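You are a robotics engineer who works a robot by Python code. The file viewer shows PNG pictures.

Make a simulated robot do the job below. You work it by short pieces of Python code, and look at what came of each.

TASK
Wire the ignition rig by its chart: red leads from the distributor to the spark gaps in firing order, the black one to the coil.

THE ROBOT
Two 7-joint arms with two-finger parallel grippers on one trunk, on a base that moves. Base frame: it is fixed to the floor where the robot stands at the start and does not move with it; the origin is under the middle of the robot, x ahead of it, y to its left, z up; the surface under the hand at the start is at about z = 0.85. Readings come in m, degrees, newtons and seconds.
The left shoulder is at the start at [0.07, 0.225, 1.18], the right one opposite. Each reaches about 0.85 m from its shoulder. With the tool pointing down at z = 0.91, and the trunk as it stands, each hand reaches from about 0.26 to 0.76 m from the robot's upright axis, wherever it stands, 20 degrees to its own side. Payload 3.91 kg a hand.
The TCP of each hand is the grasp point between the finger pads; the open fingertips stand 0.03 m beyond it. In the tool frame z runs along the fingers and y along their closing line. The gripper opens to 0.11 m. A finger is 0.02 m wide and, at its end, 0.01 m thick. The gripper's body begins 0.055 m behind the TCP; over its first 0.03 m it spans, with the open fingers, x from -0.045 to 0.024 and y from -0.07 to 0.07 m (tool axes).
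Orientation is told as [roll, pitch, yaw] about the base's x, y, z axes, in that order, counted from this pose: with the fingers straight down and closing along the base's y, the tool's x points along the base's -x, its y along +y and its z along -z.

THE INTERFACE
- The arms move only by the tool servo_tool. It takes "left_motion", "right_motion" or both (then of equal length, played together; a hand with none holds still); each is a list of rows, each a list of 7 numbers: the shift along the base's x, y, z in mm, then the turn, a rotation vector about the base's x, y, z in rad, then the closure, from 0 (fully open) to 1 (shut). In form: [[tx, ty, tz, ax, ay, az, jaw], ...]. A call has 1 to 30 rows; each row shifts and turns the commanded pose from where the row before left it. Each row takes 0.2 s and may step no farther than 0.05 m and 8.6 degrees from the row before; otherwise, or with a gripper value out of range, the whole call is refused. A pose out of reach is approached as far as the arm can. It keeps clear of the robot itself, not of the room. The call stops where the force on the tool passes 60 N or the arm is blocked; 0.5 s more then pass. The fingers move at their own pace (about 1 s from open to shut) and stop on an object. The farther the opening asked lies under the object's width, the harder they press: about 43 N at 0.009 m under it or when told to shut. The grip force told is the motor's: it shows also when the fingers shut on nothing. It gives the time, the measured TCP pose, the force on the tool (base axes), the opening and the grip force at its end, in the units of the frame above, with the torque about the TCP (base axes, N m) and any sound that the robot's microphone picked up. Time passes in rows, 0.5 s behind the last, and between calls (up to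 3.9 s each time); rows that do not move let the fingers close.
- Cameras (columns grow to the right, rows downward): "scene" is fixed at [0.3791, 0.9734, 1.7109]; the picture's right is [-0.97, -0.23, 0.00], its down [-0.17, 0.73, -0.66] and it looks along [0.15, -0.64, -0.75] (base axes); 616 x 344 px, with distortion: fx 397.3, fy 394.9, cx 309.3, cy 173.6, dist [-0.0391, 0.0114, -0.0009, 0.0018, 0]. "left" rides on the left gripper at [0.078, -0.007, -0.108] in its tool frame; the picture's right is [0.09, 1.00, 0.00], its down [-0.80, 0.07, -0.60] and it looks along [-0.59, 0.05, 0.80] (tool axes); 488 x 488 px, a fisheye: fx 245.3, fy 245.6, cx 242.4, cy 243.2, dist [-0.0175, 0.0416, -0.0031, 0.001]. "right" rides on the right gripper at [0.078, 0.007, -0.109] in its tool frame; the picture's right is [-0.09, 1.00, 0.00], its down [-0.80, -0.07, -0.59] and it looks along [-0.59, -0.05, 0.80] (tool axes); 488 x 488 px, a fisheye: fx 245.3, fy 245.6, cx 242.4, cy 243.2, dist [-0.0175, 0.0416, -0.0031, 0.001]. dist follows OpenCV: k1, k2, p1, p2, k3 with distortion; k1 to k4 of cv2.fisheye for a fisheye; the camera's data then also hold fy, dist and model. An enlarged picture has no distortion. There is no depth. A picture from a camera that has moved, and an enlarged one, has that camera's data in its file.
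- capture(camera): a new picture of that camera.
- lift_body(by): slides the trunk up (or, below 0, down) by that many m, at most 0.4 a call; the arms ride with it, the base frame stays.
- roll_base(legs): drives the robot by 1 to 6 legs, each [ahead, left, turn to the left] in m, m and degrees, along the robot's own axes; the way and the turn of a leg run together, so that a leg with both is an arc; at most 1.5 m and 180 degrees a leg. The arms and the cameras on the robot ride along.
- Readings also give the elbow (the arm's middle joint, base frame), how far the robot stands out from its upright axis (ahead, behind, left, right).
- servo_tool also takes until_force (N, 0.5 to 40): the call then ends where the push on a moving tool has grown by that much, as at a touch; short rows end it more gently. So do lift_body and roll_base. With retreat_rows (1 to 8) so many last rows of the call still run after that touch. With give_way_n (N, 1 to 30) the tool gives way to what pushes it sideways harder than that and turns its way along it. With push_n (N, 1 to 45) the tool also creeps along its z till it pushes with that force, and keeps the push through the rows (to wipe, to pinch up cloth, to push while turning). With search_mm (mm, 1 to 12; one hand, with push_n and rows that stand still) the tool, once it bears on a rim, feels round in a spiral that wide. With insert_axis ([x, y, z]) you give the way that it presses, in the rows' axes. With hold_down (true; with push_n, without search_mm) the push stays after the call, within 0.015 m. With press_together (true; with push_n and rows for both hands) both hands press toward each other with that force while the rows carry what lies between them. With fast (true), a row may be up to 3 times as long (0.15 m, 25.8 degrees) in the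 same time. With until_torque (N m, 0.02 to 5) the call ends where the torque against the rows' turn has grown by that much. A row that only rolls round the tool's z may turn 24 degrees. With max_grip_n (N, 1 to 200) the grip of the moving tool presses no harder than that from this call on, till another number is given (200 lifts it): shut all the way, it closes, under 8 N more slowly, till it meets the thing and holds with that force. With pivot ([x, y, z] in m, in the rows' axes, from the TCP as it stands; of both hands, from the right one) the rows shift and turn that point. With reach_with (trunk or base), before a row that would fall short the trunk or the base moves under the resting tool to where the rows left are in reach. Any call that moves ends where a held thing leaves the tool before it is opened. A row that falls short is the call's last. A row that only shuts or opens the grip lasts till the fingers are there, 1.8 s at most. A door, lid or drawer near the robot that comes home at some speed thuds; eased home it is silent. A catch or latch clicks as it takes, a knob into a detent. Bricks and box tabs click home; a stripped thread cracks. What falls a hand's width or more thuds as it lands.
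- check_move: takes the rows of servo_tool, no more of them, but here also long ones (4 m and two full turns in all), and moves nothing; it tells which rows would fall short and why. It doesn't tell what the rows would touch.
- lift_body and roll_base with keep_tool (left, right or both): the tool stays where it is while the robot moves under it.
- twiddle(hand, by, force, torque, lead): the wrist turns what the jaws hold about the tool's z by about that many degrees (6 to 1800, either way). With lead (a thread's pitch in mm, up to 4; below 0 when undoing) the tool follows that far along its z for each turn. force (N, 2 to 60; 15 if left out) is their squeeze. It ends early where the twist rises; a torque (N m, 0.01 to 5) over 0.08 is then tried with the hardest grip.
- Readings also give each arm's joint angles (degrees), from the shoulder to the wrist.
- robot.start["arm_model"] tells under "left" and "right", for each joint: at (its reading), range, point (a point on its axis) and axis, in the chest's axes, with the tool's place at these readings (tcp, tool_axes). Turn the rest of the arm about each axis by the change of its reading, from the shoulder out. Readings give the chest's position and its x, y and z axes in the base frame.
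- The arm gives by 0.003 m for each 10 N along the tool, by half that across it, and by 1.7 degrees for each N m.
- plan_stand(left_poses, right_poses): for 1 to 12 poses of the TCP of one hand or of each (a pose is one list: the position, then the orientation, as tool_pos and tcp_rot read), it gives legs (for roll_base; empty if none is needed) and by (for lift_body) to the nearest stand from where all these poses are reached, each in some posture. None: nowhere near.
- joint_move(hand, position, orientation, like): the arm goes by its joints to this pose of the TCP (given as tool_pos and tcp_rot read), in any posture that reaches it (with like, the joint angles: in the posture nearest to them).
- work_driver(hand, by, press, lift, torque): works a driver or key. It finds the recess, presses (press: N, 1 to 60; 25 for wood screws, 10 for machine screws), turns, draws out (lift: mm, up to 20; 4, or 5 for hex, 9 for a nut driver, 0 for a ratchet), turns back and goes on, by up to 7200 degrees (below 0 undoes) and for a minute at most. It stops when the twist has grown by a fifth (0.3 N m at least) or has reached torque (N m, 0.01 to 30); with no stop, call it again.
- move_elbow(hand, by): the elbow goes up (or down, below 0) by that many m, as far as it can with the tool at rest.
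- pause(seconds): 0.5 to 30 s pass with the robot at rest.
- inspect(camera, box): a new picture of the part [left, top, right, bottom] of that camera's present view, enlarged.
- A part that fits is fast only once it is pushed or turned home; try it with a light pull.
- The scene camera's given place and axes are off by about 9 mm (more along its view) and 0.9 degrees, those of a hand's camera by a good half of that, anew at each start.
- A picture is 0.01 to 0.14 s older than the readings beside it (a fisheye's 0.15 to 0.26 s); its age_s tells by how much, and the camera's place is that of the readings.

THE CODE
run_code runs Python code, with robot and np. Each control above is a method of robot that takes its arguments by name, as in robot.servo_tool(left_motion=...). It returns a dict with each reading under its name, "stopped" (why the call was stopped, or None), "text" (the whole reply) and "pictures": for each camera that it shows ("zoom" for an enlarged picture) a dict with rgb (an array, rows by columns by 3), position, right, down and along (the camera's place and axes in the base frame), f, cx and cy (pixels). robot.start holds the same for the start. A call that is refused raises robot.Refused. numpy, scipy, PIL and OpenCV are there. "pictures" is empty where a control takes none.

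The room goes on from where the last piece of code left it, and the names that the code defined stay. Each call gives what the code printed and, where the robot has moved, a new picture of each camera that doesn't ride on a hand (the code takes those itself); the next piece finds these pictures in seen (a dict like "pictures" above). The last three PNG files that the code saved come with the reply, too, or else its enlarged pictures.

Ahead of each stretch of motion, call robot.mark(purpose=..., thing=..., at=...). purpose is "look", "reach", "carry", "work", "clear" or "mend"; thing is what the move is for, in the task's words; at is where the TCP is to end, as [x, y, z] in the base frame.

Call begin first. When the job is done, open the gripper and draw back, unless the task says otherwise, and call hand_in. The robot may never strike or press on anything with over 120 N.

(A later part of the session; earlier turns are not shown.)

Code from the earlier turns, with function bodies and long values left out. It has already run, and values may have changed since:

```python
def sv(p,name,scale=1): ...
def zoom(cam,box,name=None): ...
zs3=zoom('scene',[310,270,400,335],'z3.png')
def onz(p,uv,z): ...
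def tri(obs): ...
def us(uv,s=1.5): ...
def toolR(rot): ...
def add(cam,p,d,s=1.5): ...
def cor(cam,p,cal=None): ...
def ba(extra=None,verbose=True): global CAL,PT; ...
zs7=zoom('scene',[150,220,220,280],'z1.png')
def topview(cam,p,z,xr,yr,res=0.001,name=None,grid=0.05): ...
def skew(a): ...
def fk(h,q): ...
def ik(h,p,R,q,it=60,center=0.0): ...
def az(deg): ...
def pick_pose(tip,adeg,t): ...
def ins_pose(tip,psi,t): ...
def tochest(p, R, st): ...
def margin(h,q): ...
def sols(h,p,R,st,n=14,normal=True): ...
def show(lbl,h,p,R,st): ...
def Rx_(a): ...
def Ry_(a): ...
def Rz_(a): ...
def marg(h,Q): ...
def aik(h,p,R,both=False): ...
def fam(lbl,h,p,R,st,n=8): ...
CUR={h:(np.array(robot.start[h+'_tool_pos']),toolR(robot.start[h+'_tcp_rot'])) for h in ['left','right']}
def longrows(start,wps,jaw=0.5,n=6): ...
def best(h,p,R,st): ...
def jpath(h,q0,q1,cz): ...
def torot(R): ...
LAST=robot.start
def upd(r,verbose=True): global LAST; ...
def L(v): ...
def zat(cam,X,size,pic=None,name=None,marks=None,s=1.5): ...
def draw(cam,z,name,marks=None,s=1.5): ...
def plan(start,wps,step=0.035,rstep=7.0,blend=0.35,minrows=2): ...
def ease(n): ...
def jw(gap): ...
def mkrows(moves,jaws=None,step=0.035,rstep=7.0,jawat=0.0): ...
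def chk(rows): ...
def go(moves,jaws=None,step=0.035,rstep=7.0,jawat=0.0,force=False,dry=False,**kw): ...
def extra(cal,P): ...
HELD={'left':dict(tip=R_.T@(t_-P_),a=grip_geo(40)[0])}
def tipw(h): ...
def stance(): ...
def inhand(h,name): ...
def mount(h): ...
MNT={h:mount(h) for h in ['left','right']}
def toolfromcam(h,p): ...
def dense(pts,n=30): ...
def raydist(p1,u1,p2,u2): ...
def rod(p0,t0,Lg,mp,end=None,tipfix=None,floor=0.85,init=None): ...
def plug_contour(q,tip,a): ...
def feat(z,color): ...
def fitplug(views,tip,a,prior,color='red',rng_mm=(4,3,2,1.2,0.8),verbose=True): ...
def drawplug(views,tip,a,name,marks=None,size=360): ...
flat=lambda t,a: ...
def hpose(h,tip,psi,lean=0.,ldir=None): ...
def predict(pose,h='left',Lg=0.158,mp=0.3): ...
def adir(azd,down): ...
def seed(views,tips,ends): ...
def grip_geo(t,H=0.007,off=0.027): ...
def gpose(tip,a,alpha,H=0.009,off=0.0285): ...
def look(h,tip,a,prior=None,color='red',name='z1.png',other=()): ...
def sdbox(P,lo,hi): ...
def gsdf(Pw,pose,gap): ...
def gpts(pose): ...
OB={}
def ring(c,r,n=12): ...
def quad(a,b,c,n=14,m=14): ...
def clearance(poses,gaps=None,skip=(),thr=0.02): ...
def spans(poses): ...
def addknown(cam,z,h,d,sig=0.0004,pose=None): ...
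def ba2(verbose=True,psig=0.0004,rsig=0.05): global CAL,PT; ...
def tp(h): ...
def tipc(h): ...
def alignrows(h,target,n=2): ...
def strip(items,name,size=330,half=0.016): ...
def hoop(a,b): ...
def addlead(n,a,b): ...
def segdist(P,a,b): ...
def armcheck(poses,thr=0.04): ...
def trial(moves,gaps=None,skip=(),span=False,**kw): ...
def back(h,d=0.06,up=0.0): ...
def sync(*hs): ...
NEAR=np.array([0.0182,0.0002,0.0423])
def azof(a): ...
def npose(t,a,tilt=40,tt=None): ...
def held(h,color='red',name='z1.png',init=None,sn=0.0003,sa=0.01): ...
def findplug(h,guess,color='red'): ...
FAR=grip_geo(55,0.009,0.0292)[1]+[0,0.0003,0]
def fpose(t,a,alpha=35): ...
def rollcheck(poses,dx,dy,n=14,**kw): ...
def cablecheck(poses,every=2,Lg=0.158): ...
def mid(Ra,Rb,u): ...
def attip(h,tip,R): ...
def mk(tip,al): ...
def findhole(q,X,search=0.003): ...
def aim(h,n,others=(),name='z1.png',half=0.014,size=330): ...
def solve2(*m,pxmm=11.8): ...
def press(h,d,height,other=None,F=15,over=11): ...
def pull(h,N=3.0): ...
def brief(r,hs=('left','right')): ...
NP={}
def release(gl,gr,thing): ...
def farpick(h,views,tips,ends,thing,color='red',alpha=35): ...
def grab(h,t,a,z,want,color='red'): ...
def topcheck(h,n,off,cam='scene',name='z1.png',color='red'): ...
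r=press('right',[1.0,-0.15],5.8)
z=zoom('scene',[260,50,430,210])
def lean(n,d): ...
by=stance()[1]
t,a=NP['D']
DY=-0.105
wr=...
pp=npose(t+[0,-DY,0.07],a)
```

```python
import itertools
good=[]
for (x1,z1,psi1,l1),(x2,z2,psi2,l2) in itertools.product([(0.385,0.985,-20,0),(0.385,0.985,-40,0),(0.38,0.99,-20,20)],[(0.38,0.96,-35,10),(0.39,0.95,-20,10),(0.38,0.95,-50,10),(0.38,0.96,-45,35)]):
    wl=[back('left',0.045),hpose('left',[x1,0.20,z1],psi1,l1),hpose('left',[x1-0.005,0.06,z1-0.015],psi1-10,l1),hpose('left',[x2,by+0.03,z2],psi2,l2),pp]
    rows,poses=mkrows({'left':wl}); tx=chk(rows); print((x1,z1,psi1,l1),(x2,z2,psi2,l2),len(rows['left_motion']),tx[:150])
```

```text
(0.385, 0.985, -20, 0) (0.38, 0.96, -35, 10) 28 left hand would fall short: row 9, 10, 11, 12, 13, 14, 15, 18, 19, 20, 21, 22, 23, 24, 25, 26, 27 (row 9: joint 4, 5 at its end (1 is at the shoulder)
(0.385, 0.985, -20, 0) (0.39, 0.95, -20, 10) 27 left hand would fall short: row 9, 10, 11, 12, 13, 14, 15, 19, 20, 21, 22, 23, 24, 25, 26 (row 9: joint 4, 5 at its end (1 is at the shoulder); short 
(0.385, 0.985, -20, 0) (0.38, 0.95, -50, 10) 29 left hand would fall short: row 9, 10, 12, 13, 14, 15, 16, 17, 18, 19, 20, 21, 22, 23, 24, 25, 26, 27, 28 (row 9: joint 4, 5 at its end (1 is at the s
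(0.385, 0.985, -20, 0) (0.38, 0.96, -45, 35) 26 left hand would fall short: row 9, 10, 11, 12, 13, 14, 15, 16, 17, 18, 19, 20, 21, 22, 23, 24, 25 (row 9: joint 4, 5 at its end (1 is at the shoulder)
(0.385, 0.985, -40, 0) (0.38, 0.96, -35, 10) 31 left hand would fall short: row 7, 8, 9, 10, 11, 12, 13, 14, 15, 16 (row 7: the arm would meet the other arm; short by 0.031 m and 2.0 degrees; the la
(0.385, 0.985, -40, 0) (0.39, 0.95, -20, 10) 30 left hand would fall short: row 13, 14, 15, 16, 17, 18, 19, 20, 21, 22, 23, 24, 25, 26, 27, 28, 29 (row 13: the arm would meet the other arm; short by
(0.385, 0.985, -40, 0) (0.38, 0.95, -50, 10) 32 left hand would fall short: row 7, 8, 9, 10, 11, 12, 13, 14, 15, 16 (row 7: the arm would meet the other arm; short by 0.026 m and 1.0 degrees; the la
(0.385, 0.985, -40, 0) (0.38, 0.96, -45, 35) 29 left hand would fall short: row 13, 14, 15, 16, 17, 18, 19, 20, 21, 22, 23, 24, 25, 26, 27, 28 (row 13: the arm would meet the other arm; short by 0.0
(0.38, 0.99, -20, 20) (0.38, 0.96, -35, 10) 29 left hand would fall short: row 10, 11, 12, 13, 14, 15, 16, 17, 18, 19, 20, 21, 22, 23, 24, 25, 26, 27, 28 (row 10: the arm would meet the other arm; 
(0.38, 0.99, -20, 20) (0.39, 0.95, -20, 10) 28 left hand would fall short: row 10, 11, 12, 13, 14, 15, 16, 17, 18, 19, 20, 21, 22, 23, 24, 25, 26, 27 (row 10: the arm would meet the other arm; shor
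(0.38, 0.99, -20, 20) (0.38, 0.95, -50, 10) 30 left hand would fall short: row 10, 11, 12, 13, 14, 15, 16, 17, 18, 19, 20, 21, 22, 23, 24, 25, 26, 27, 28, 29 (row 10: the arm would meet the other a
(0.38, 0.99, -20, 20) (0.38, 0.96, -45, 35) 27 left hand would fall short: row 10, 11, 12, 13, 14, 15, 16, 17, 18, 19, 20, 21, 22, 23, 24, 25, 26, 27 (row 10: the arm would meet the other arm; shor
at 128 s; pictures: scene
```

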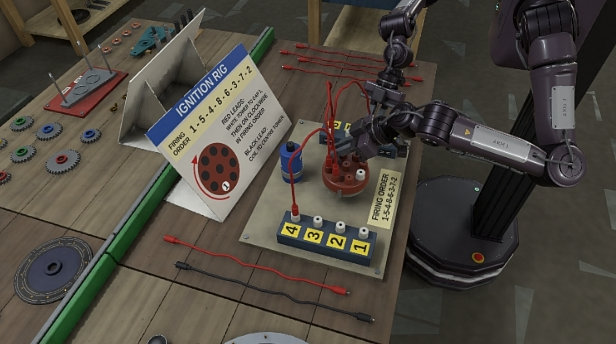

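```python
for (x1,z1,psi1,l1),(x2,z2,psi2,l2) in itertools.product([(0.385,0.985,-40,0),(0.38,0.99,-20,25),(0.38,0.99,-40,20)],[(0.38,0.96,-35,10),(0.38,0.95,-50,10),(0.38,0.96,-45,35)]):
    wl=[back('left',0.045),hpose('left',[x1,0.22,z1],psi1+15,l1),hpose('left',[x1-0.005,0.08,z1-0.015],psi1-10,l1),hpose('left',[x2,by+0.03,z2],psi2,l2),pp]
    rows,poses=mkrows({'left':wl,'right':wr}); tx=chk(rows); print((x1,z1,psi1,l1),(x2,z2,psi2,l2),len(rows['left_motion']),tx[:150])
```

```text
(0.385, 0.985, -40, 0) (0.38, 0.96, -35, 10) 29 every row is in reach
(0.385, 0.985, -40, 0) (0.38, 0.95, -50, 10) 30 every row is in reach
(0.385, 0.985, -40, 0) (0.38, 0.96, -45, 35) 27 every row is in reach
(0.38, 0.99, -20, 25) (0.38, 0.96, -35, 10) 29 left hand would fall short: row 12, 13, 14, 15, 24, 25, 26, 27, 28 (row 12: joint 1, 4 at its end (1 is at the shoulder); short by 0.033 m and 3.0 deg
(0.38, 0.99, -20, 25) (0.38, 0.95, -50, 10) 30 left hand would fall short: row 20, 21, 22, 23, 24, 25, 26, 27, 28, 29 (row 20: joint 1, 2 at its end (1 is at the shoulder); short by 0.005 m and 6.0
(0.38, 0.99, -20, 25) (0.38, 0.96, -45, 35) 27 left hand would fall short: row 16, 17, 18, 19, 20, 21, 22, 23, 24, 25, 26 (row 16: joint 1, 2 at its end (1 is at the shoulder); short by 0.019 m and
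(0.38, 0.99, -40, 20) (0.38, 0.96, -35, 10) 30 left hand would fall short: row 14, 15, 16, 25, 26, 27, 28, 29 (row 14: joint 1, 4 at its end (1 is at the shoulder); short by 0.033 m and 3.0 degrees
(0.38, 0.99, -40, 20) (0.38, 0.95, -50, 10) 31 left hand would fall short: row 11, 12, 13, 14, 15, 16 (row 11: joint 1, 2 at its end (1 is at the shoulder); short by 0.011 m and 15.0 degrees; the l
(0.38, 0.99, -40, 20) (0.38, 0.96, -45, 35) 28 left hand would fall short: row 17, 18, 19, 20, 21, 22, 23, 24, 25, 26, 27 (row 17: joint 1, 2 at its end (1 is at the shoulder); short by 0.013 m and
at 128 s; pictures: scene
```

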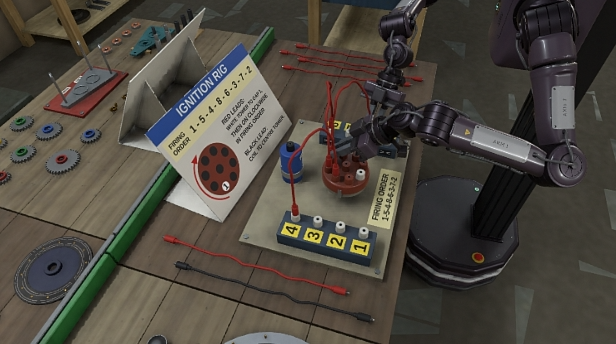

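```python
wl=[back('left',0.045),hpose('left',[0.385,0.22,0.99],-25,0),hpose('left',[0.38,0.08,0.972],-50,0),hpose('left',[0.38,by+0.03,0.96],-45,35),pp]
ps=trial({'left':wl,'right':wr},gaps=dict(left=0.024,right=0.03))
clearance({h:v[5:] for h,v in ps.items()},gaps=dict(left=0.03,right=0.03),thr=0.03)
```

```text
every row is in reach
  clear(n=28): l-plugT6 3 tip@0; l-plugT8 4 tip@0; l-relT8 5 finger@0; r-hoop6 5 motor@0; r-plugG6 5 tip@0; l-T6 6 tip@0; l-relT6 6 tip@0; l-hoop8 7 finger@0; l-T8 7 tip@0; r-relG6 8 tip@0; r-G6 9 tip@0; l-hoop6 10 finger@0; l-T3 11 tip@0; l-hoop4 16 body@0; b-hands 69 @0
  arms: b-arms 84@24 {'l': [93, 5, -116, 77, -83, 46, 152], 'r': [105, 21, -120, 70, -58, 1, -32]}
  clear(n=23): l-hoop6 21 tip@4; b-hands 100 @11
at 128 s; pictures: scene
```

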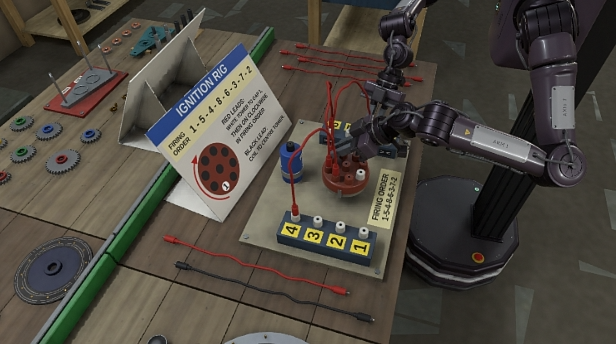

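```python
release(0.024,0.03,'red lead of gap 6')
wl[0]=back('left',0.045); wr[0]=back('right',0.06)
robot.mark(purpose='reach',thing='red lead for gap 3, near plug',at=L(npose(t,a)[0]))
r=go({'left':wl,'right':wr},{'left':jw(0.034),'right':jw(0.036)},jawat=0.6)
assert np.linalg.norm(CUR['left'][0]-pp[0])<0.012
r=upd(robot.roll_base(legs=[[-0.004,DY,0.8]])); print(stance())
zoom('scene',[260,50,430,210],'z2.png')
t,a,z=look('left',t,a,flat)
```

```text
l [0.4854, 0.2633, 0.9971] [0.1, -49.9, 0.4] F [0.2, -0.6, -0.2] gap 0.0238 0.0 q [-24, 44, 33, 119, -52, -32, 68]
r [0.4211, 0.1034, 0.9668] [-0.5, -33.9, 70.1] F [0.1, -0.3, -0.3] gap 0.0303 0.0 q [68, -9, -83, 76, -58, -27, 87]
  * left_mean force [-0.97, 0.18, 0.37]
  * right_mean force [0.75, 0.79, -0.25]
l [0.3571, -0.1474, 0.9481] [-0.3, 39.6, -4.0] F [-0.1, -0.3, 0.0] gap 0.0338 0.1 q [98, 4, -121, 82, -74, 50, 159]
r [0.6699, -0.3394, 1.0175] [0.0, 24.7, 171.7] F [0.9, -1.1, 0.1] gap 0.0352 0.1 q [110, 21, -127, 74, -54, 4, -27]
  err l [-1.4  0.6 -1.6] [-0.3 -0.4  0.1]
  err r [-0.4  1.4 -2.7] [ 0.   0.3 -0.3]
l [0.3523, -0.2494, 0.9483] [0.1, 39.6, -3.0] F [-0.4, -0.4, 0.4] gap 0.0338 0.0 q [98, 3, -122, 82, -74, 50, 159]
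r [0.6673, -0.4383, 1.0178] [0.1, 24.8, 172.6] F [-0.9, -0.3, 0.3] gap 0.0352 0.0 q [110, 21, -127, 74, -54, 3, -27]
(-0.0052, -0.2652, -0.2, 1.2731)
fit n 43 rms 0.61 tip [ 0.3179 -0.2524  0.8596] az 179.2 down 0.3
  in tool: tip [-30.2  -5.   90.1] a [ 0.767 -0.04   0.64 ] | by cam: tip [-28.4  -3.6  90. ] alpha 50.0
at 138 s; pictures: scene, z2.png, z1.png
```

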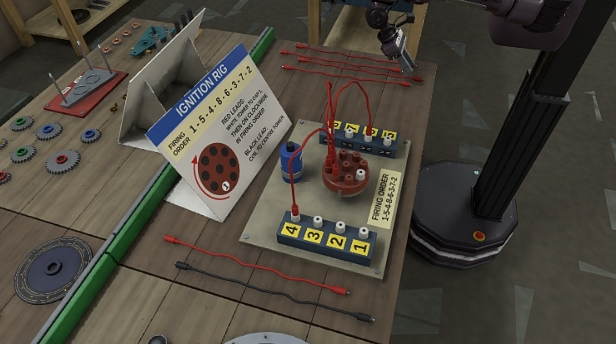

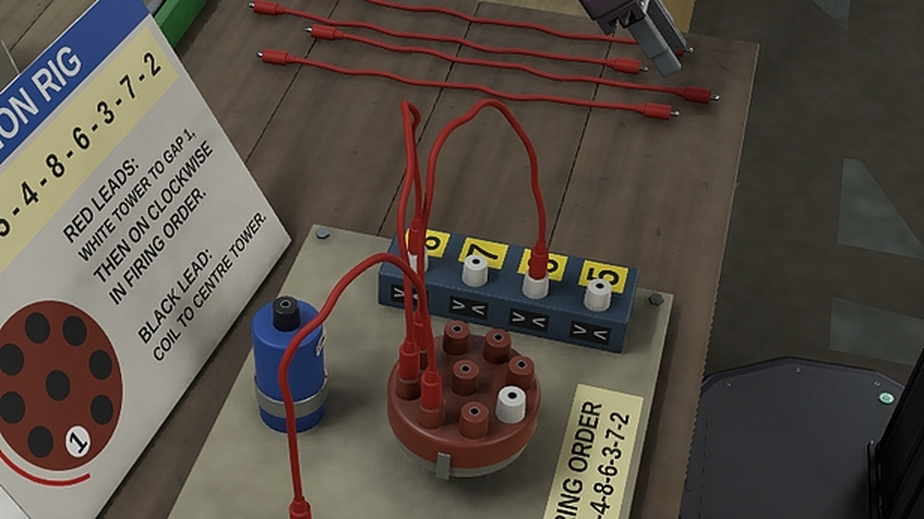

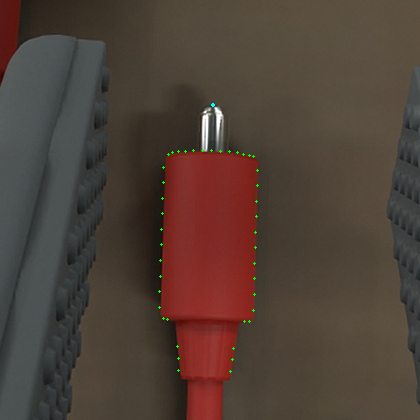

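```python
def nearpick(h,t,a,color='red',zt=0.8812):
    zr=LAST[h+'_tool_pos'][2]; sync(); p,R=npose(t,a); print('  dz by camera %.1f by reading %.1f'%((p[2]-CUR[h][0][2])*1000,(zt-zr)*1000))
    p[2]=CUR[h][0][2]+0.5*((p[2]-CUR[h][0][2])+(zt-zr))
    r=go({h:[(p,R)]},step=0.022)
    return look(h,t,a,lambda t,a:[(t[2]-0.8585)/0.0002,a[2]/0.003],color=color)
t,a,z=nearpick('left',t,a)
grab('left',t,a,z,NEAR)
sync(); p0,R0_=CUR['left']; yl=t[1]
wl=[(p0+[0.0,0,0.04],R0_),hpose('left',[0.345,yl+0.005,0.955],-33,14,-1)]; predict(wl[-1])
wr=[gpose([0.70,yl-0.005,0.854+0.10],adir(-3,30),35)]
ps=trial({'left':wl,'right':wr})
```

```text
dz by camera -66.6 by reading -67.1
l [0.3574, -0.2483, 0.882] [0.1, 39.8, -0.6] F [-0.4, 0.3, -0.2] gap 0.0338 0.0 q [89, 0, -125, 72, -70, 47, 157]
  err l [-1.6  4.8  1.9] [ 0.1 -0.2  0.1]
fit n 43 rms 0.55 tip [ 0.3173 -0.2487  0.8585] az 179.6 down -0.0
  in tool: tip [15.8 -0.9 43.8] a [ 0.768 -0.004  0.64 ] | by cam: tip [17.5 -0.4 44. ] alpha 50.1
  before: tip [17.5 -0.4 44. ] trim [-0.6 -0.6  0. ]
l [0.3572, -0.2488, 0.8815] [0.1, 39.8, -0.6] F [-0.5, -0.2, -0.5] gap 0.0141 43.1 q [89, 0, -125, 72, -70, 47, 157]
left held: tip [17.3  0.4 43.2] alpha 50.0 side 0.1
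   -> free tip [ 0.701 -0.25   0.852] down 42 top 1.051
  every row is in reach
  clear(n=16): l-table 1 @0; b-hands 112 @2
  arms: b-arms 91@3 {'l': [93, 46, -111, 142, -47, -41, 141], 'r': [94, -7, -113, 44, -62, -1, -32]}
at 140 s; pictures: scene, z1.png
```

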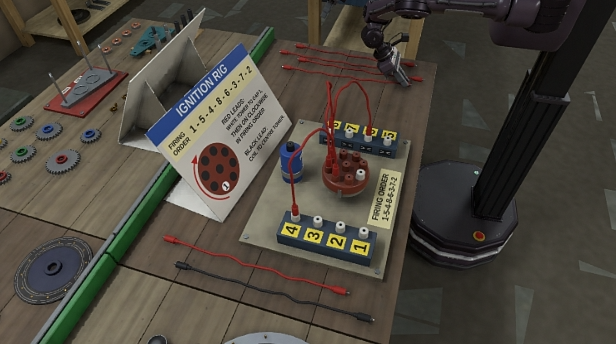

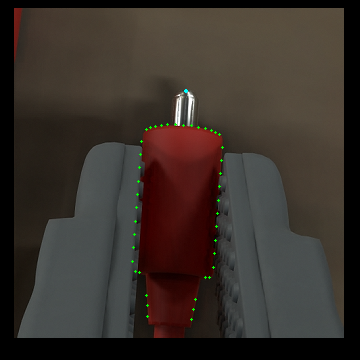

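```python
def setdepth(h,nval):
    g=HELD[h]; n=np.array([g['a'][2],0,-g['a'][0]]); v=MNT[h][0]-g['tip']; v[1]=0; v/=np.linalg.norm(v)
    g['tip']=g['tip']+v*(nval/1000-g['tip']@n)/(v@n); print('  held tip',np.round(g['tip']*1000,1))
setdepth('left',-20.5)
robot.mark(purpose='carry',thing='red lead for gap 3',at=L(wl[-1][0]))
r=go({'left':wl,'right':wr})
d2,d1=findplug('right',np.array([0.71,yl-0.005,0.865]))
```

```text
held tip [17.9  0.4 41.8]
l [0.3334, -0.2337, 0.999] [-9.5, -37.3, -26.2] F [-0.4, 0.4, 0.0] gap 0.0141 43.3 q [105, 39, -121, 144, -42, -41, 149]
r [0.6713, -0.2536, 0.9937] [0.1, 25.1, 177.0] F [0.1, -0.7, 0.4] gap 0.0352 0.1 q [100, -7, -123, 51, -57, 6, -23]
  err l [-3.6 -1.5 -0.3] [0.1 0.3 0.2]
  err r [ 1.2 -1.4  3.5] [-0.1 -0.1 -0. ]
at 144 s; pictures: scene, z2.png, z3.png
```

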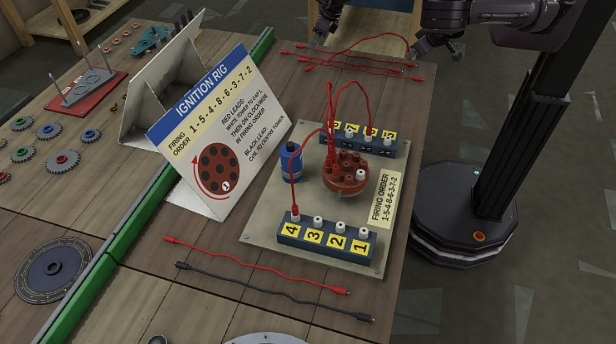

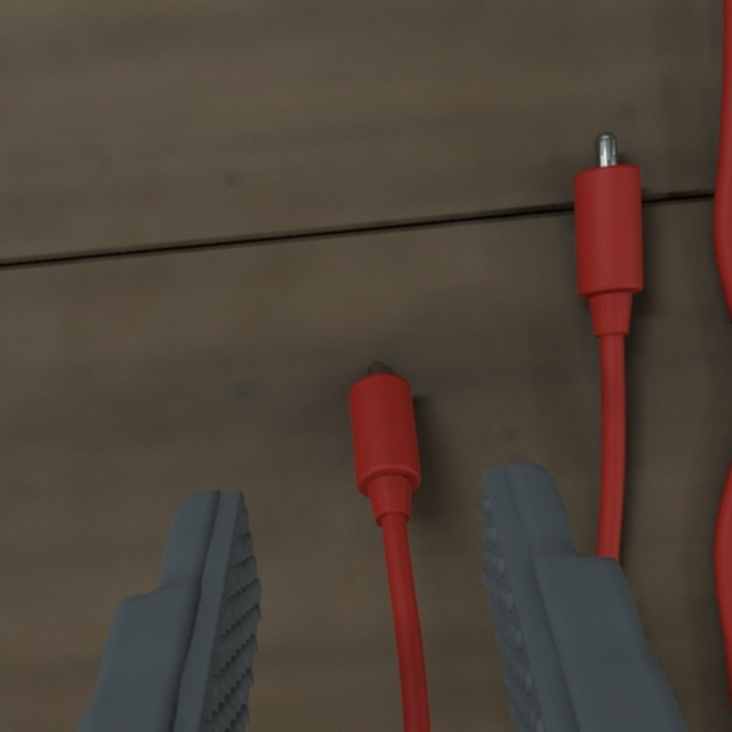

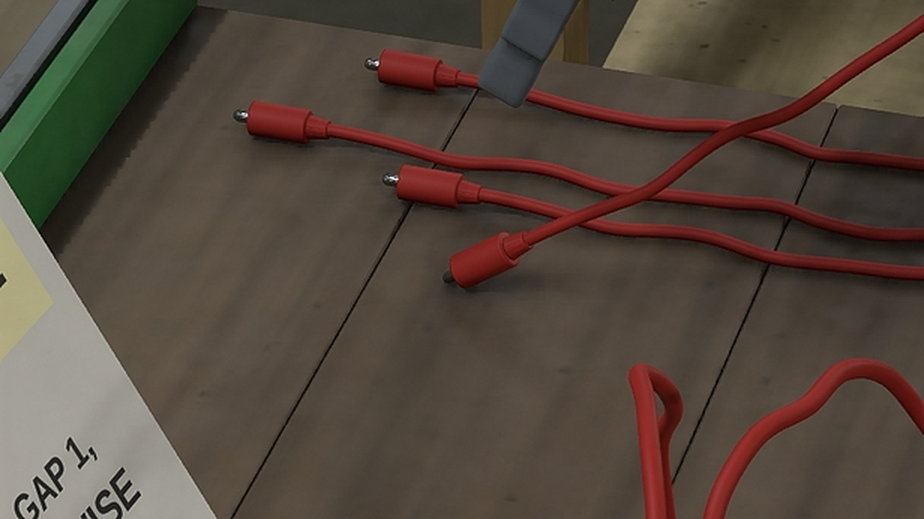

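```python
t,a,z=farpick('right',[cor('scene',d1),cor('right',d2)],[(445,281),(376,364)],[(527,240),(393,520)],'red lead for gap 3, far plug')
```

```text
fit n 82 rms 0.48 tip [ 0.7199 -0.2585  0.8517] az -1.2 down 34.5
  every row is in reach
  clear(n=6): r-table 8 @5; b-hands 202 @1
  arms: b-arms 101@4 {'r': [81, -21, -147, 17, -45, 28, -25]}
r [0.6928, -0.2574, 0.8913] [0.3, 20.5, 178.8] F [0.4, 0.3, 0.6] gap 0.0352 0.0 q [82, -21, -146, 18, -46, 27, -25]
  err r [0.5 0.2 0.7] [-0.3  0.  -0.1]
fit n 43 rms 0.52 tip [ 0.7192 -0.2594  0.8531] az -1.3 down 34.2
  in tool: tip [11.4  1.2 45.1] a [ 0.577 -0.003  0.817] | by cam: tip [12.4  1.6 45.5] alpha 35.2
at 147 s; pictures: scene, z1.png
```

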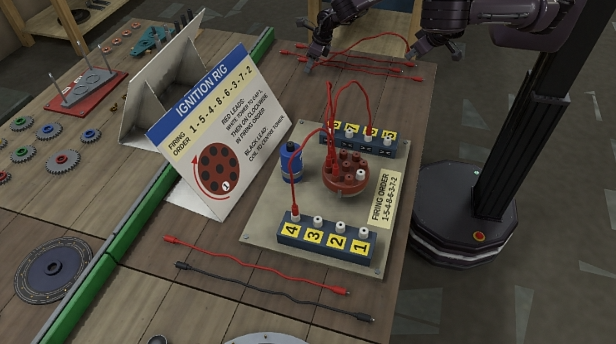

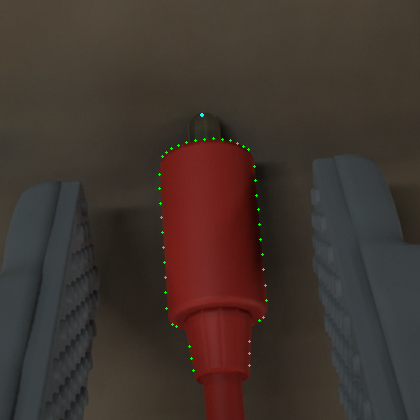

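```python
grab('right',t,a,z,FAR)
sync(); pr,Rr=CUR['right']; tr=pr+Rr@HELD['right']['tip']; bx0,by=stance()[:2]
for psi in(-10,0,10,20):
    print(psi,end=''); clearance({'right':[hpose('right',PT['T3']+[0,0,z_],psi) for z_ in(-0.01,0.01,0.03)]},gaps=dict(right=0.024),skip=('T3',),thr=0.02)
def rel(X,bf): return np.array(X)-[bf[0]-bx0,bf[1]-by,0]
for bf in [(-0.07,0.2),(-0.07,0.26),(-0.07,0.32),(-0.12,0.26)]:
  for psi in(5,):
    fr=hpose('right',rel(PT['T3']+[-0.08,0,0.05],bf),psi); fl=hpose('left',rel(PT['G3']+[-0.11,0,0.085],bf),-60)
    wr=[attip('right',tr+[-0.02,0,0.05],mid(Rr,fr[1],0.06)),attip('right',[0.60,by-0.06,0.975],mid(Rr,fr[1],0.5)),fr,hpose('right',rel(PT['T3']-[0,0,0.02],bf),psi)]
    wl=[hpose('left',[0.40,by+0.04,0.975],-40,10,-20),fl,hpose('left',rel(PT['G3']-[0,0,0.02],bf),-75)]
    print(bf,psi,chk(mkrows({'left':wl,'right':wr})[0])[:330]); print('   ',best('right',*wr[-1],stance()),best('right',*wr[-2],stance()))
```

```text
before: tip [12.4  1.6 45.5] trim [-0.3 -1.3  0.2]
r [0.6917, -0.2588, 0.8917] [0.5, 20.4, 178.9] F [-0.7, -0.4, -0.7] gap 0.0143 42.7 q [82, -20, -144, 20, -46, 26, -26]
right held: tip [11.9  0.3 45.2] alpha 35.3 side 0.1
-10  clear(n=3): r-plugT6 5 tip@0; r-relT6 8 tip@1; r-hoop6 10 tip@1; r-TC 13 tip@0; r-T6 15 tip@0; r-hoop4 16 body@0; r-T7 16 tip@0; b-hands 314 @2
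0  clear(n=3): r-plugT6 8 tip@0; r-relT6 11 tip@1; r-TC 13 tip@0; r-hoop6 13 tip@1; r-T7 17 tip@0; r-T6 17 tip@0; b-hands 300 @0
10  clear(n=3): r-plugT6 12 tip@0; r-TC 13 tip@0; r-T7 15 tip@0; r-relT6 15 tip@1; r-hoop6 17 tip@1; r-T6 19 tip@0; b-hands 286 @0
20  clear(n=3): r-hoop6 10 body@2; r-T7 13 tip@0; r-plugT6 14 tip@0; r-TC 15 tip@0; r-relT6 17 tip@1; b-hands 267 @0
(-0.07, 0.2) 5 right hand would fall short: row 25, 26 (row 25: joint 5, 7 at its end (1 is at the shoulder); short by 0.006 m and 3.0 degrees; another posture of the arm reaches the last pose; with reach_with the robot looks for a place from which the rows are in reach)
    (np.float64(25.511649604820725), 66) (np.float64(14.365743442709176), 42)
(-0.07, 0.26) 5 right hand would fall short: row 26 (row 26: joint 5, 7 at its end (1 is at the shoulder); short by 0.004 m and 6.0 degrees; another posture of the arm reaches the last pose; with reach_with the robot looks for a place from which the rows are in reach)
    (np.float64(26.259547830771833), 64) (np.float64(11.506854819654945), 40)
(-0.07, 0.32) 5 every row is in reach
    (np.float64(27.468287777671947), 64) (np.float64(12.029600726678629), 27)
(-0.12, 0.26) 5 every row is in reach
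    (np.float64(27.940183033395876), 96) (np.float64(13.759515480573874), 40)
at 148 s; pictures: scene, z1.png
```

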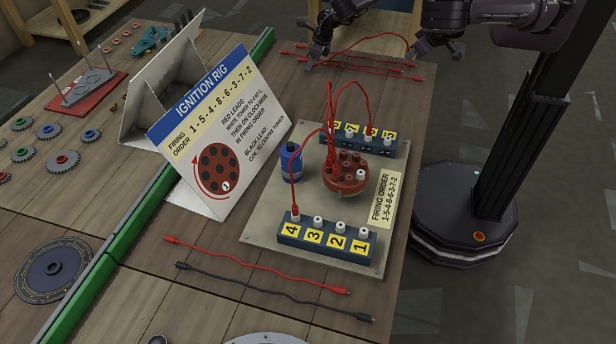

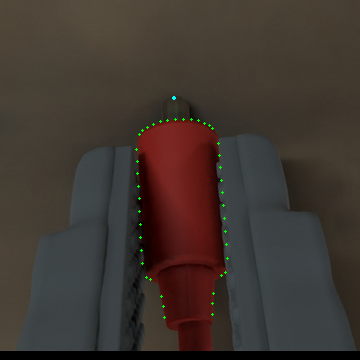

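```python
bf=(-0.10,0.27); psi=12
fr=hpose('right',rel(PT['T3']+[-0.095,0,0.045],bf),psi+6); fl=hpose('left',rel(PT['G3']+[-0.125,0,0.08],bf),-55)
wr=[attip('right',tr+[-0.02,0,0.05],mid(Rr,fr[1],0.06)),attip('right',[0.60,by-0.05,0.975],mid(Rr,fr[1],0.5)),fr]
wl=[hpose('left',[0.39,by+0.04,0.975],-40,10,-20),fl]
ps=trial({'left':wl,'right':wr},span=True); cablecheck(ps)
fin={'left':fl,'right':fr}; dx=bf[0]-bx0; dy=bf[1]-by
rollcheck(fin,dx,0.08,n=6); fin2={h:(fin[h][0]+[dx,0.08,0],fin[h][1]) for h in fin}; rollcheck(fin2,0,dy-0.08,n=30,thr=0.03)
print(chk(mkrows({'left':wl+[hpose('left',rel(PT['G3']-[0,0,0.02],bf),-75)],'right':wr+[hpose('right',rel(PT['T3']-[0,0,0.02],bf),psi)]})[0]))
```

```text
every row is in reach
  clear(n=26): r-table 7 @0; b-hands 110 @18
  arms: b-arms 106@0 {'l': [90, 84, -100, 125, -33, 7, 76], 'r': [88, 32, -86, 120, -79, -32, 155]}
  span [0.35 0.31 0.28 0.25 0.22 0.21 0.2  0.19 0.18 0.18 0.18 0.19 0.2 ]
  cable: right -6@6
  clear(n=6): b-hands 143 @2
  clear(n=30): r-hoop6 29 tip@22; b-hands 143 @18
every row is in reach
at 148 s; pictures: scene
```

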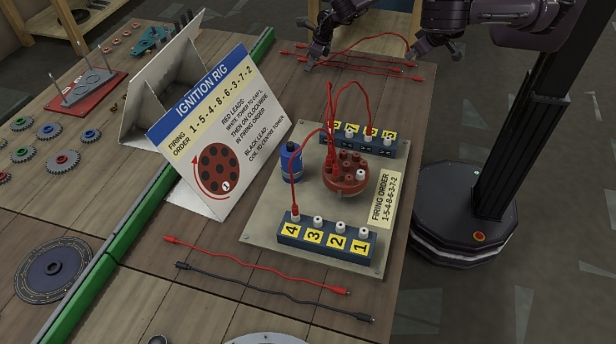

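```python
robot.mark(purpose='carry',thing='red lead to tower 3 and gap 3',at=L(hpose('right',PT['T3'],psi)[0]))
r=go({'left':wl,'right':wr})
assert np.linalg.norm(CUR['right'][0]-fr[0])<0.012 and np.linalg.norm(CUR['left'][0]-fl[0])<0.012
r=upd(robot.roll_base(legs=[[dx-0.005,0.08,0],[0,dy-0.08,0]])); print(stance())
zoom('scene',[250,50,450,230],'z1.png')
sync()
wl=[hpose('left',PT['G3']+[-0.035,0.005,0.05],-70),hpose('left',PT['G3']+[0,0,0.008],-75)]
wr=[hpose('right',PT['T3']+[-0.02,0.0,0.03],psi),hpose('right',PT['T3']+[0,0,0.008],psi)]
ps=trial({'left':wl,'right':wr},span=True,step=0.025); cablecheck(ps)
```

```text
l [0.4567, -0.0786, 1.0487] [-0.1, -50.5, -54.7] F [0.7, -0.8, 0.0] gap 0.0141 43.1 q [107, 85, -119, 127, -30, 7, 77]
r [0.462, -0.3002, 1.0563] [-0.1, -35.3, 18.0] F [0.2, -0.5, -0.5] gap 0.0143 43.0 q [98, 32, -96, 122, -74, -28, 160]
  err l [-2.4 -2.3 -3.1] [-0.4 -0.3  0.2]
  err r [-1.4  0.9  1.3] [ 0.  -0.  -0.1]
l [0.3616, 0.4438, 1.0492] [-0.1, -50.5, -54.8] F [-0.1, -0.2, -0.1] gap 0.0141 42.9 q [107, 85, -119, 127, -30, 7, 77]
r [0.366, 0.2227, 1.0566] [-0.3, -35.3, 17.8] F [0.3, -0.2, 0.3] gap 0.0143 42.6 q [98, 32, -96, 122, -74, -28, 160]
(-0.1022, 0.2541, -0.2, 1.2712)
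  every row is in reach
  clear(n=9): r-plugT6 14 tip@8; r-relT6 15 tip@8; r-hoop6 18 tip@8; b-hands 140 @0
  arms: b-arms 211@0 {'l': [90, 53, -113, 77, -28, 40, 57], 'r': [92, 23, -97, 97, -65, -30, 146]}
  span [0.2  0.2  0.21 0.21 0.21]
  cable: hoop8 24@8; hoop4 10@8; hoop6 22@8; right 10@0
at 159 s; pictures: scene, z1.png
```

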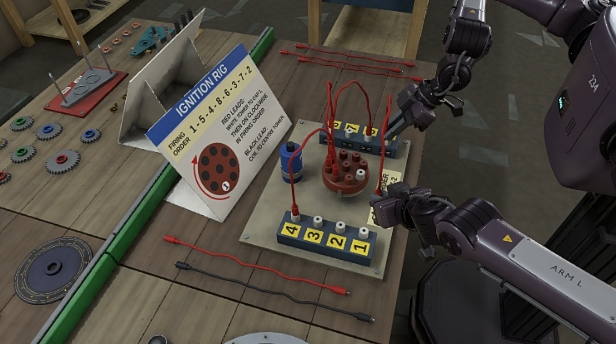

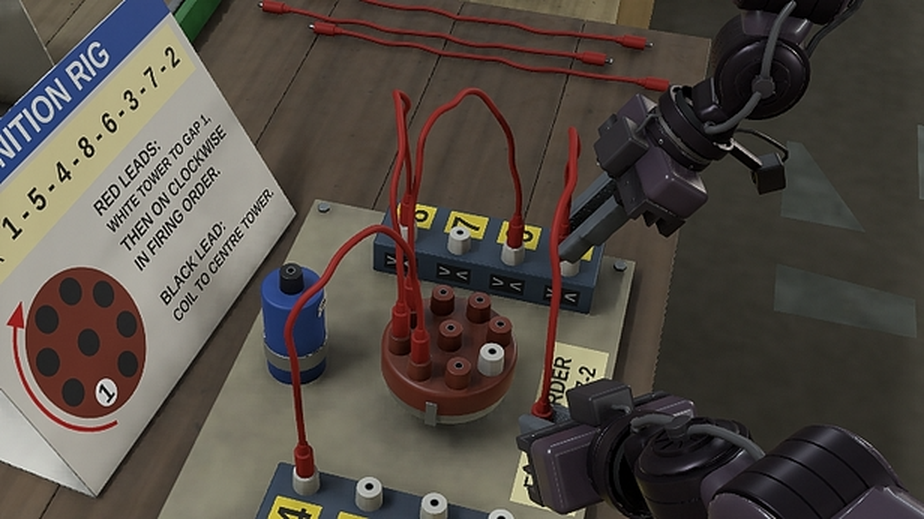

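```python
r=go({'left':wl,'right':wr},step=0.025)
oR=aim('right','T3',('left','scene'),'z1.png'); oL=aim('left','G3',('right',),'z2.png')
zoom('scene',[260,60,420,220],'z3.png');
```

```text
l [0.4983, 0.4627, 0.9788] [0.0, -50.1, -74.7] F [-0.2, -0.9, -0.5] gap 0.0141 42.9 q [96, 53, -121, 80, -21, 39, 62]
r [0.4637, 0.237, 1.0179] [0.0, -35.4, 12.1] F [-0.1, -0.3, -0.3] gap 0.0143 43.3 q [94, 24, -99, 100, -64, -30, 148]
  err l [ 2.5  0.8 -1. ] [-0.1 -0.1  0.3]
  err r [ 0.5  1.4 -0.1] [ 0.1 -0.1  0.1]
right pin-T3 (mm): [ 0.6 -0.1  8.1] score 0.91 shift of socket [-0.3 -1.  -0.7] tilt [ 0.2 -0.1]
left pin-G3 (mm): [-0.4 -1.4  9.4] score 0.80 shift of socket [ 1.7  0.6 -0. ] tilt [0.2 0. ]
at 161 s; pictures: scene, z1.png, z2.png, z3.png
```

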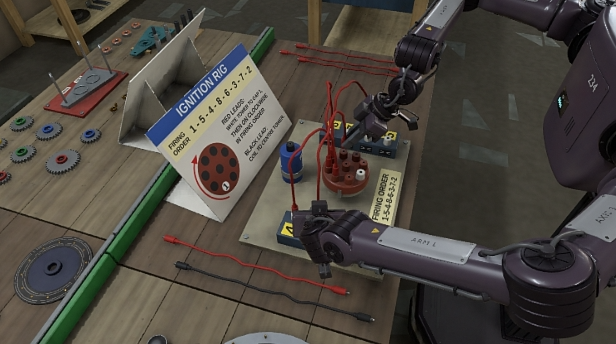

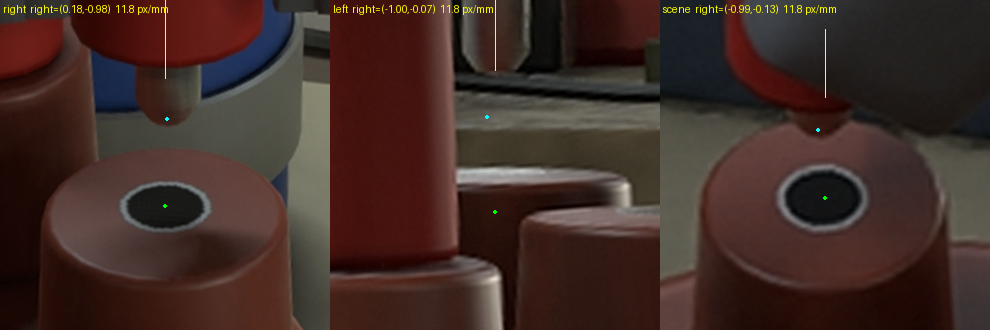

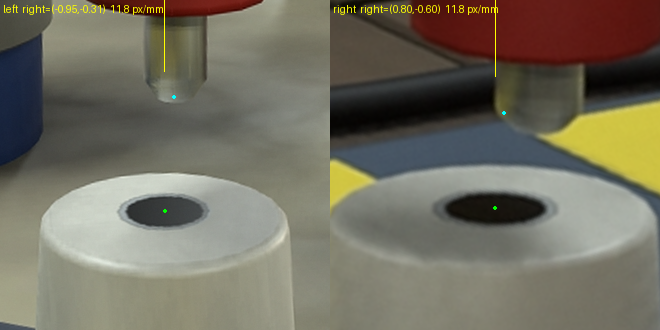

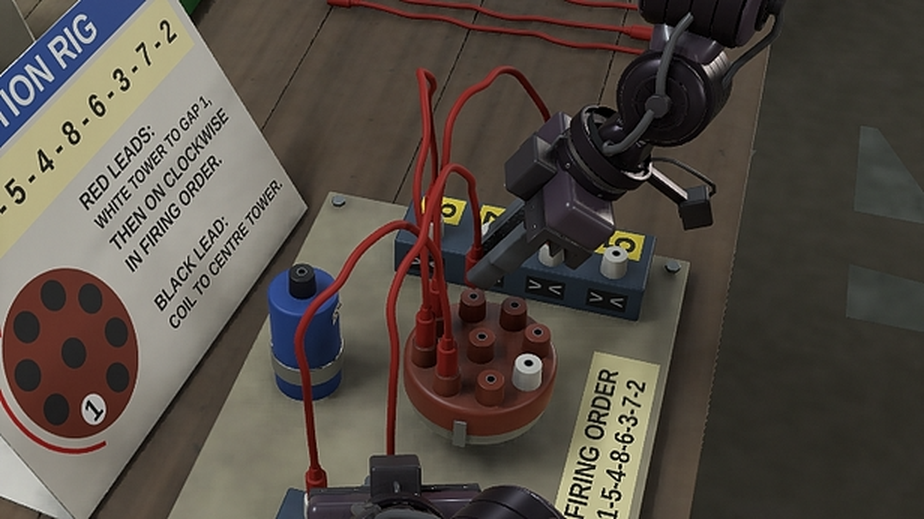

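```python
robot.mark(purpose='work',thing='red lead into tower 3',at=L(CUR['right'][0]-[0,0,0.019]))
r=press('right',[0.3,-0.15],8.5,other=('left',[-0.3,3.8,-4.5]))
if 'snap' in str(r.get('heard')): pull('right')
strip([('right',PT['T3']+[0,0,.004],{}),('left',PT['T3']+[0,0,.004],{})],'z1.png')
oL=aim('left','G3',('right',),'z2.png')
```

```text
STOPPED: stopped in row 14 (right hand): the force on the tool changed by as much as
r [0.4629, 0.235, 0.9994] [-0.6, -35.9, 12.2] F [-0.3, -2.0, 1.8] gap 0.0143 42.5 q [91, 24, -100, 99, -62, -32, 147]
  * heard snap
  moved [ -0.3   2.2 -18.3] expected down 18.8
STOPPED: stopped in row 4 (right hand): the force on the tool changed by as much as 
r [0.4633, 0.2349, 0.9995] [0.0, -35.5, 11.9] F [1.6, -0.8, 0.7] gap 0.0143 43.2 q [91, 24, -100, 99, -62, -32, 147]
  moved [ 0.3 -2.   1.5]
left pin-G3 (mm): [-0.7  1.6  5.3] score 0.76 shift of socket [ 2.4  0.9 -0.3] tilt [0.2 0. ]
at 166 s; pictures: scene, z1.png, z2.png
```

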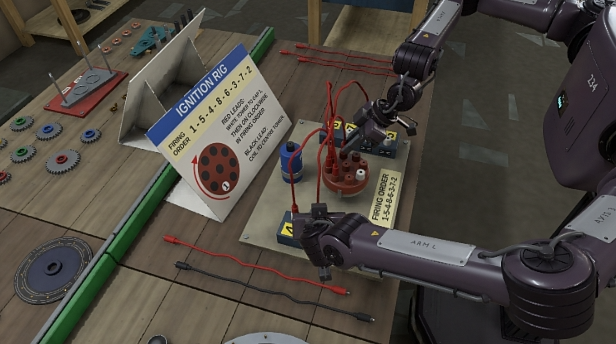

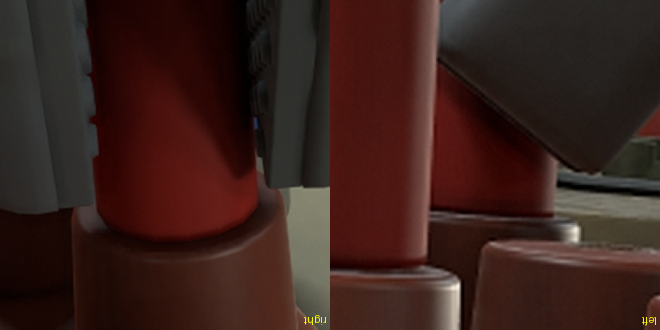

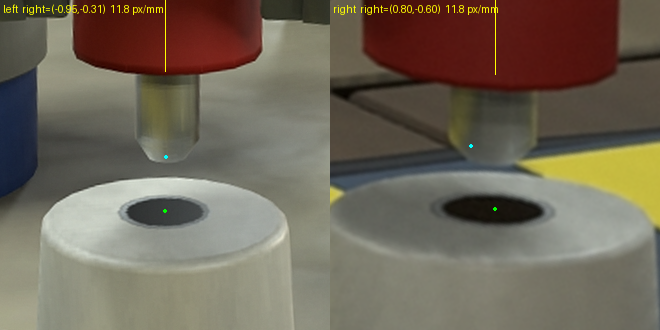

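```python
robot.mark(purpose='work',thing='red lead into gap 3',at=L(CUR['left'][0]-[0,0,0.015]))
r=press('left',[-0.2,-0.25],4.4)
if 'snap' in str(r.get('heard')): pull('left')
strip([('left',PT['G3']+[0,0,.004],{}),('right',PT['G3']+[0,0,.004],{})],'z1.png')
addlead('3','T3','G3')
c=cor('scene',zs3); c2=cor('scene',zs7)
for k,(cc,u,e) in dict(K=(c,(613,398),(446,352)),L=(c,(418,184),(260,139)),Kf=(c2,(364,373),(518,415)),Lf=(c2,(267,146),(411,188))).items():
    t_=onz(cc,us(u),0.8585); e_=onz(cc,us(e),0.8585); NP[k]=(t_,(t_-e_)/np.linalg.norm(t_-e_)); print(k,np.round(t_,4),round(azof(t_-e_),1))
z=zoom('scene',[260,60,420,220]); draw('scene',z,'z2.png',{' '*i:p for i,p in enumerate(OB['hoop3'][0][::2])})
sv(robot.capture(camera='left')['pictures']['left'],'z3.png',1.5)
```

```text
STOPPED: stopped in row 14 (left hand): the force on the tool changed by as much as 
l [0.4973, 0.4656, 0.961] [-0.1, -50.4, -75.0] F [-2.1, -0.5, 0.8] gap 0.0141 43.5 q [92, 52, -120, 78, -19, 40, 61]
  * heard snap
  moved [ -0.8  -0.5 -14.4] expected down 14.7
STOPPED: stopped in row 4 (left hand): the force on the tool changed by as much as w
l [0.4971, 0.4652, 0.9613] [0.0, -50.1, -74.4] F [1.0, 0.3, -0.4] gap 0.0141 43.2 q [93, 52, -120, 79, -20, 39, 61]
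  moved [-0.   0.2 -1.1]
K [0.3328 0.624  0.8585] 177.9
L [0.3957 0.5757 0.8585] 176.7
Kf [0.8206 0.602  0.8585] -2.1
Lf [0.8835 0.5403 0.8585] -3.7
at 171 s; pictures: scene, z1.png, z2.png, z3.png
```

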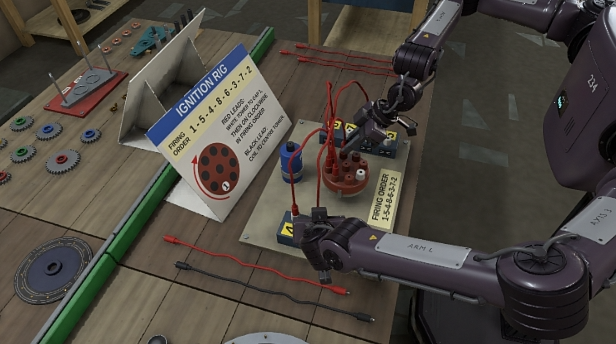

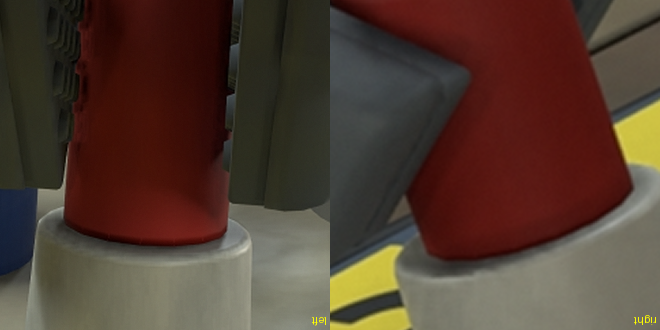

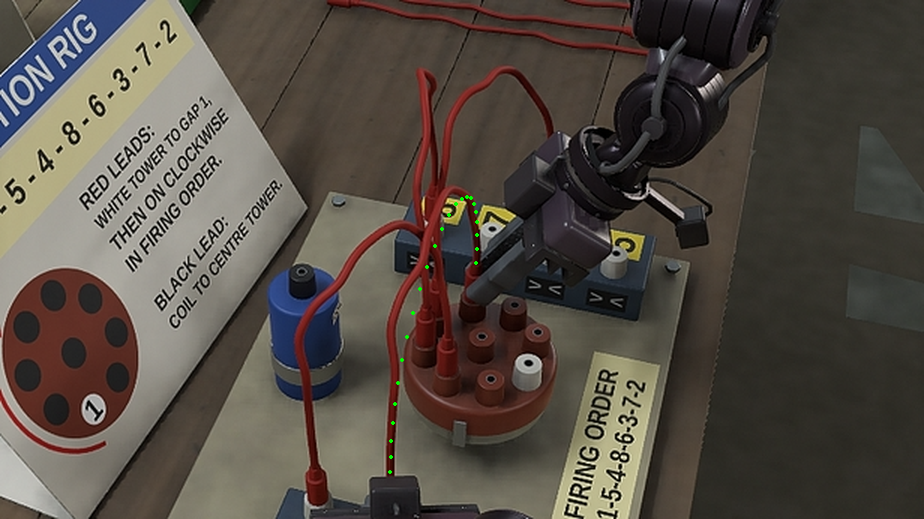

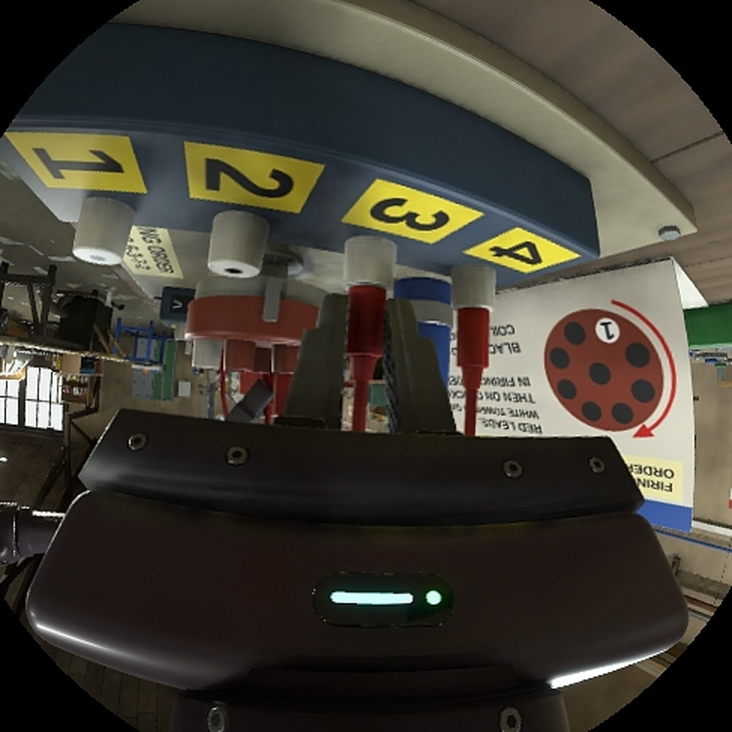

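```python
lean('3',[0.008,0,0.005])
sync(); bx0,by=stance()[:2]
Rpick=pick_pose([0,0,0],178,40)[1]
wr=[back('right',0.055),(np.array([0.33,0.25,1.05]),mid(CUR['right'][1],Rpick,0.45))]
wl=[back('left',0.06),(np.array([0.47,0.58,1.06]),hpose('left',[0,0,0],-110,12)[1])]
ps=trial({'left':wl,'right':wr},gaps=dict(left=0.03,right=0.028))
fin={'left':wl[-1],'right':wr[-1]}; rollcheck(fin,0.10,0.385,n=25,thr=0.04)
bf=(0,0.635); t,a=NP['K']
print(chk(mkrows({'left':wl+[gpose(rel([0.70,t[1]+0.20,0.98],bf),adir(3,30),35)],'right':wr+[npose(rel(t+[0,0,0.07],bf),a),npose(rel(t,bf),a)]})[0]))
```

```text
left hand would fall short: row 9 (row 9: joint 3 at its end (1 is at the shoulder); short by 0.003 m and 1.0 degrees; another posture of the arm reaches the last pose; with reach_with the robot looks for a place from which the rows are in reach)
  clear(n=10): r-plugT3 4 tip@0; r-T3 5 tip@0; l-plugG3 5 tip@0; l-G3 6 tip@0; r-relT3 7 tip@0; l-relG3 9 tip@0; r-hoop3 10 finger@0; r-plugT6 13 tip@0; r-TC 13 tip@0; r-T7 14 tip@0; l-hoop3 17 finger@0; r-T6 19 tip@0; b-hands 168 @0
  arms: b-arms 252@0 {'l': [108, 30, -147, 46, -69, 81, -7], 'r': [102, 16, -96, 99, -83, 10, 167]}
  clear(n=25): b-hands 266 @18
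every row is in reach
at 171 s; pictures: scene
```

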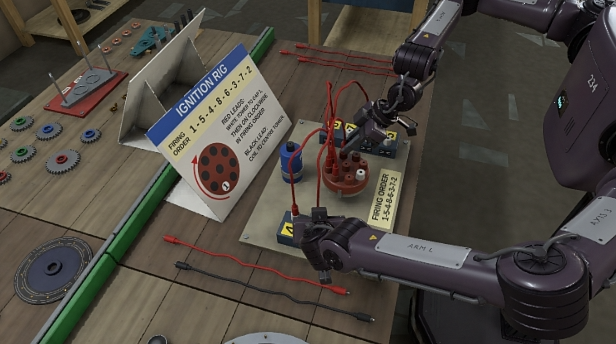

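```python
Rfar=gpose([0,0,0],adir(3,30),35)[1]
wl=[back('left',0.06),(np.array([0.50,0.58,1.04]),mid(CUR['left'][1],Rfar,0.4))]
wr=[back('right',0.055),(np.array([0.33,0.25,1.04]),mid(CUR['right'][1],Rpick,0.3))]
ps=trial({'left':wl,'right':wr},gaps=dict(left=0.03,right=0.028))
rollcheck({'left':wl[-1],'right':wr[-1]},0.10,0.385,n=25,thr=0.04)
tx=chk(mkrows({'left':wl+[gpose(rel([0.70,t[1]+0.20,0.98],bf),adir(3,30),35)],'right':wr+[npose(rel(t+[0,0,0.07],bf),a),npose(rel(t,bf),a)]})[0]); print(tx)
assert 'every row' in tx and 'every row' in chk(mkrows({'left':wl,'right':wr})[0])
release(0.03,0.028,'red lead of gap 3')
wl[0]=back('left',0.06); wr[0]=back('right',0.055)
r=go({'left':wl,'right':wr},{'left':jw(0.036),'right':jw(0.034)},jawat=0.5)
robot.mark(purpose='reach',thing='black lead, near plug',at=L(npose(t,a)[0]))
r=upd(robot.roll_base(legs=[[bf[0]-bx0,bf[1]-by,0]])); print(stance())
sv(robot.capture(camera='right')['pictures']['right'],'z1.png',1.5); sv(robot.capture(camera='left')['pictures']['left'],'z2.png',1.5)
sync(); wl=[gpose([0.70,t[1]+0.20,0.98],adir(3,30),35)]; wr=[npose(t+[0,0,0.07],a)]
ps=trial({'left':wl,'right':wr},gaps=dict(left=0.036,right=0.036))
```

```text
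every row is in reach
  clear(n=11): r-plugT3 4 tip@0; r-T3 5 tip@0; l-plugG3 5 tip@0; l-G3 6 tip@0; r-relT3 7 tip@0; l-relG3 9 tip@0; r-hoop3 10 finger@0; r-plugT6 13 tip@0; r-TC 13 tip@0; r-T7 14 tip@0; l-hoop3 17 finger@0; r-T6 19 tip@0; b-hands 168 @0
  arms: b-arms 252@0 {'l': [114, 46, -135, 68, -49, 47, 5], 'r': [98, 19, -94, 108, -83, -5, 171]}
  clear(n=25): b-hands 284 @18
every row is in reach
l [0.4968, 0.465, 0.9609] [-0.3, -50.2, -74.4] F [-0.4, -0.4, -0.1] gap 0.03 0.1 q [93, 52, -120, 79, -20, 39, 61]
r [0.4618, 0.236, 1.0001] [-0.2, -35.6, 11.8] F [0.9, 0.4, -0.4] gap 0.0285 0.0 q [91, 24, -100, 99, -62, -32, 147]
  * left_mean force [0.2, 0.4, -0.27]
  * right_mean force [0.05, 0.38, -0.37]
l [0.5011, 0.5823, 1.0365] [18.7, -20.3, -121.3] F [0.1, 0.1, -0.1] gap 0.036 0.1 q [110, 49, -125, 68, -58, 42, -1]
r [0.3294, 0.2514, 1.0409] [1.7, -12.9, 7.2] F [-0.3, 1.1, 0.1] gap 0.0343 0.1 q [102, 19, -96, 110, -81, -4, 174]
  err l [ 1.1  2.3 -3.5] [-0.   0.1 -0.1]
  err r [-0.6  1.4  0.9] [-0.3  0.1 -0.2]
l [0.606, 0.9618, 1.0379] [18.7, -20.6, -121.2] F [0.1, -0.3, 0.5] gap 0.036 0.0 q [110, 49, -125, 68, -58, 42, -1]
r [0.4349, 0.631, 1.0406] [1.9, -13.1, 7.4] F [0.1, -0.6, -0.2] gap 0.0343 0.0 q [101, 19, -96, 110, -81, -4, 174]
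(-0.0002, 0.6315, -0.1, 1.2701)
  every row is in reach
  clear(n=13): b-hands 119 @12
  arms: b-arms 106@12 {'l': [107, 26, -124, 74, -53, 2, -36], 'r': [92, 2, -115, 71, -83, 47, 154]}
at 178 s; pictures: scene, z1.png, z2.png
```

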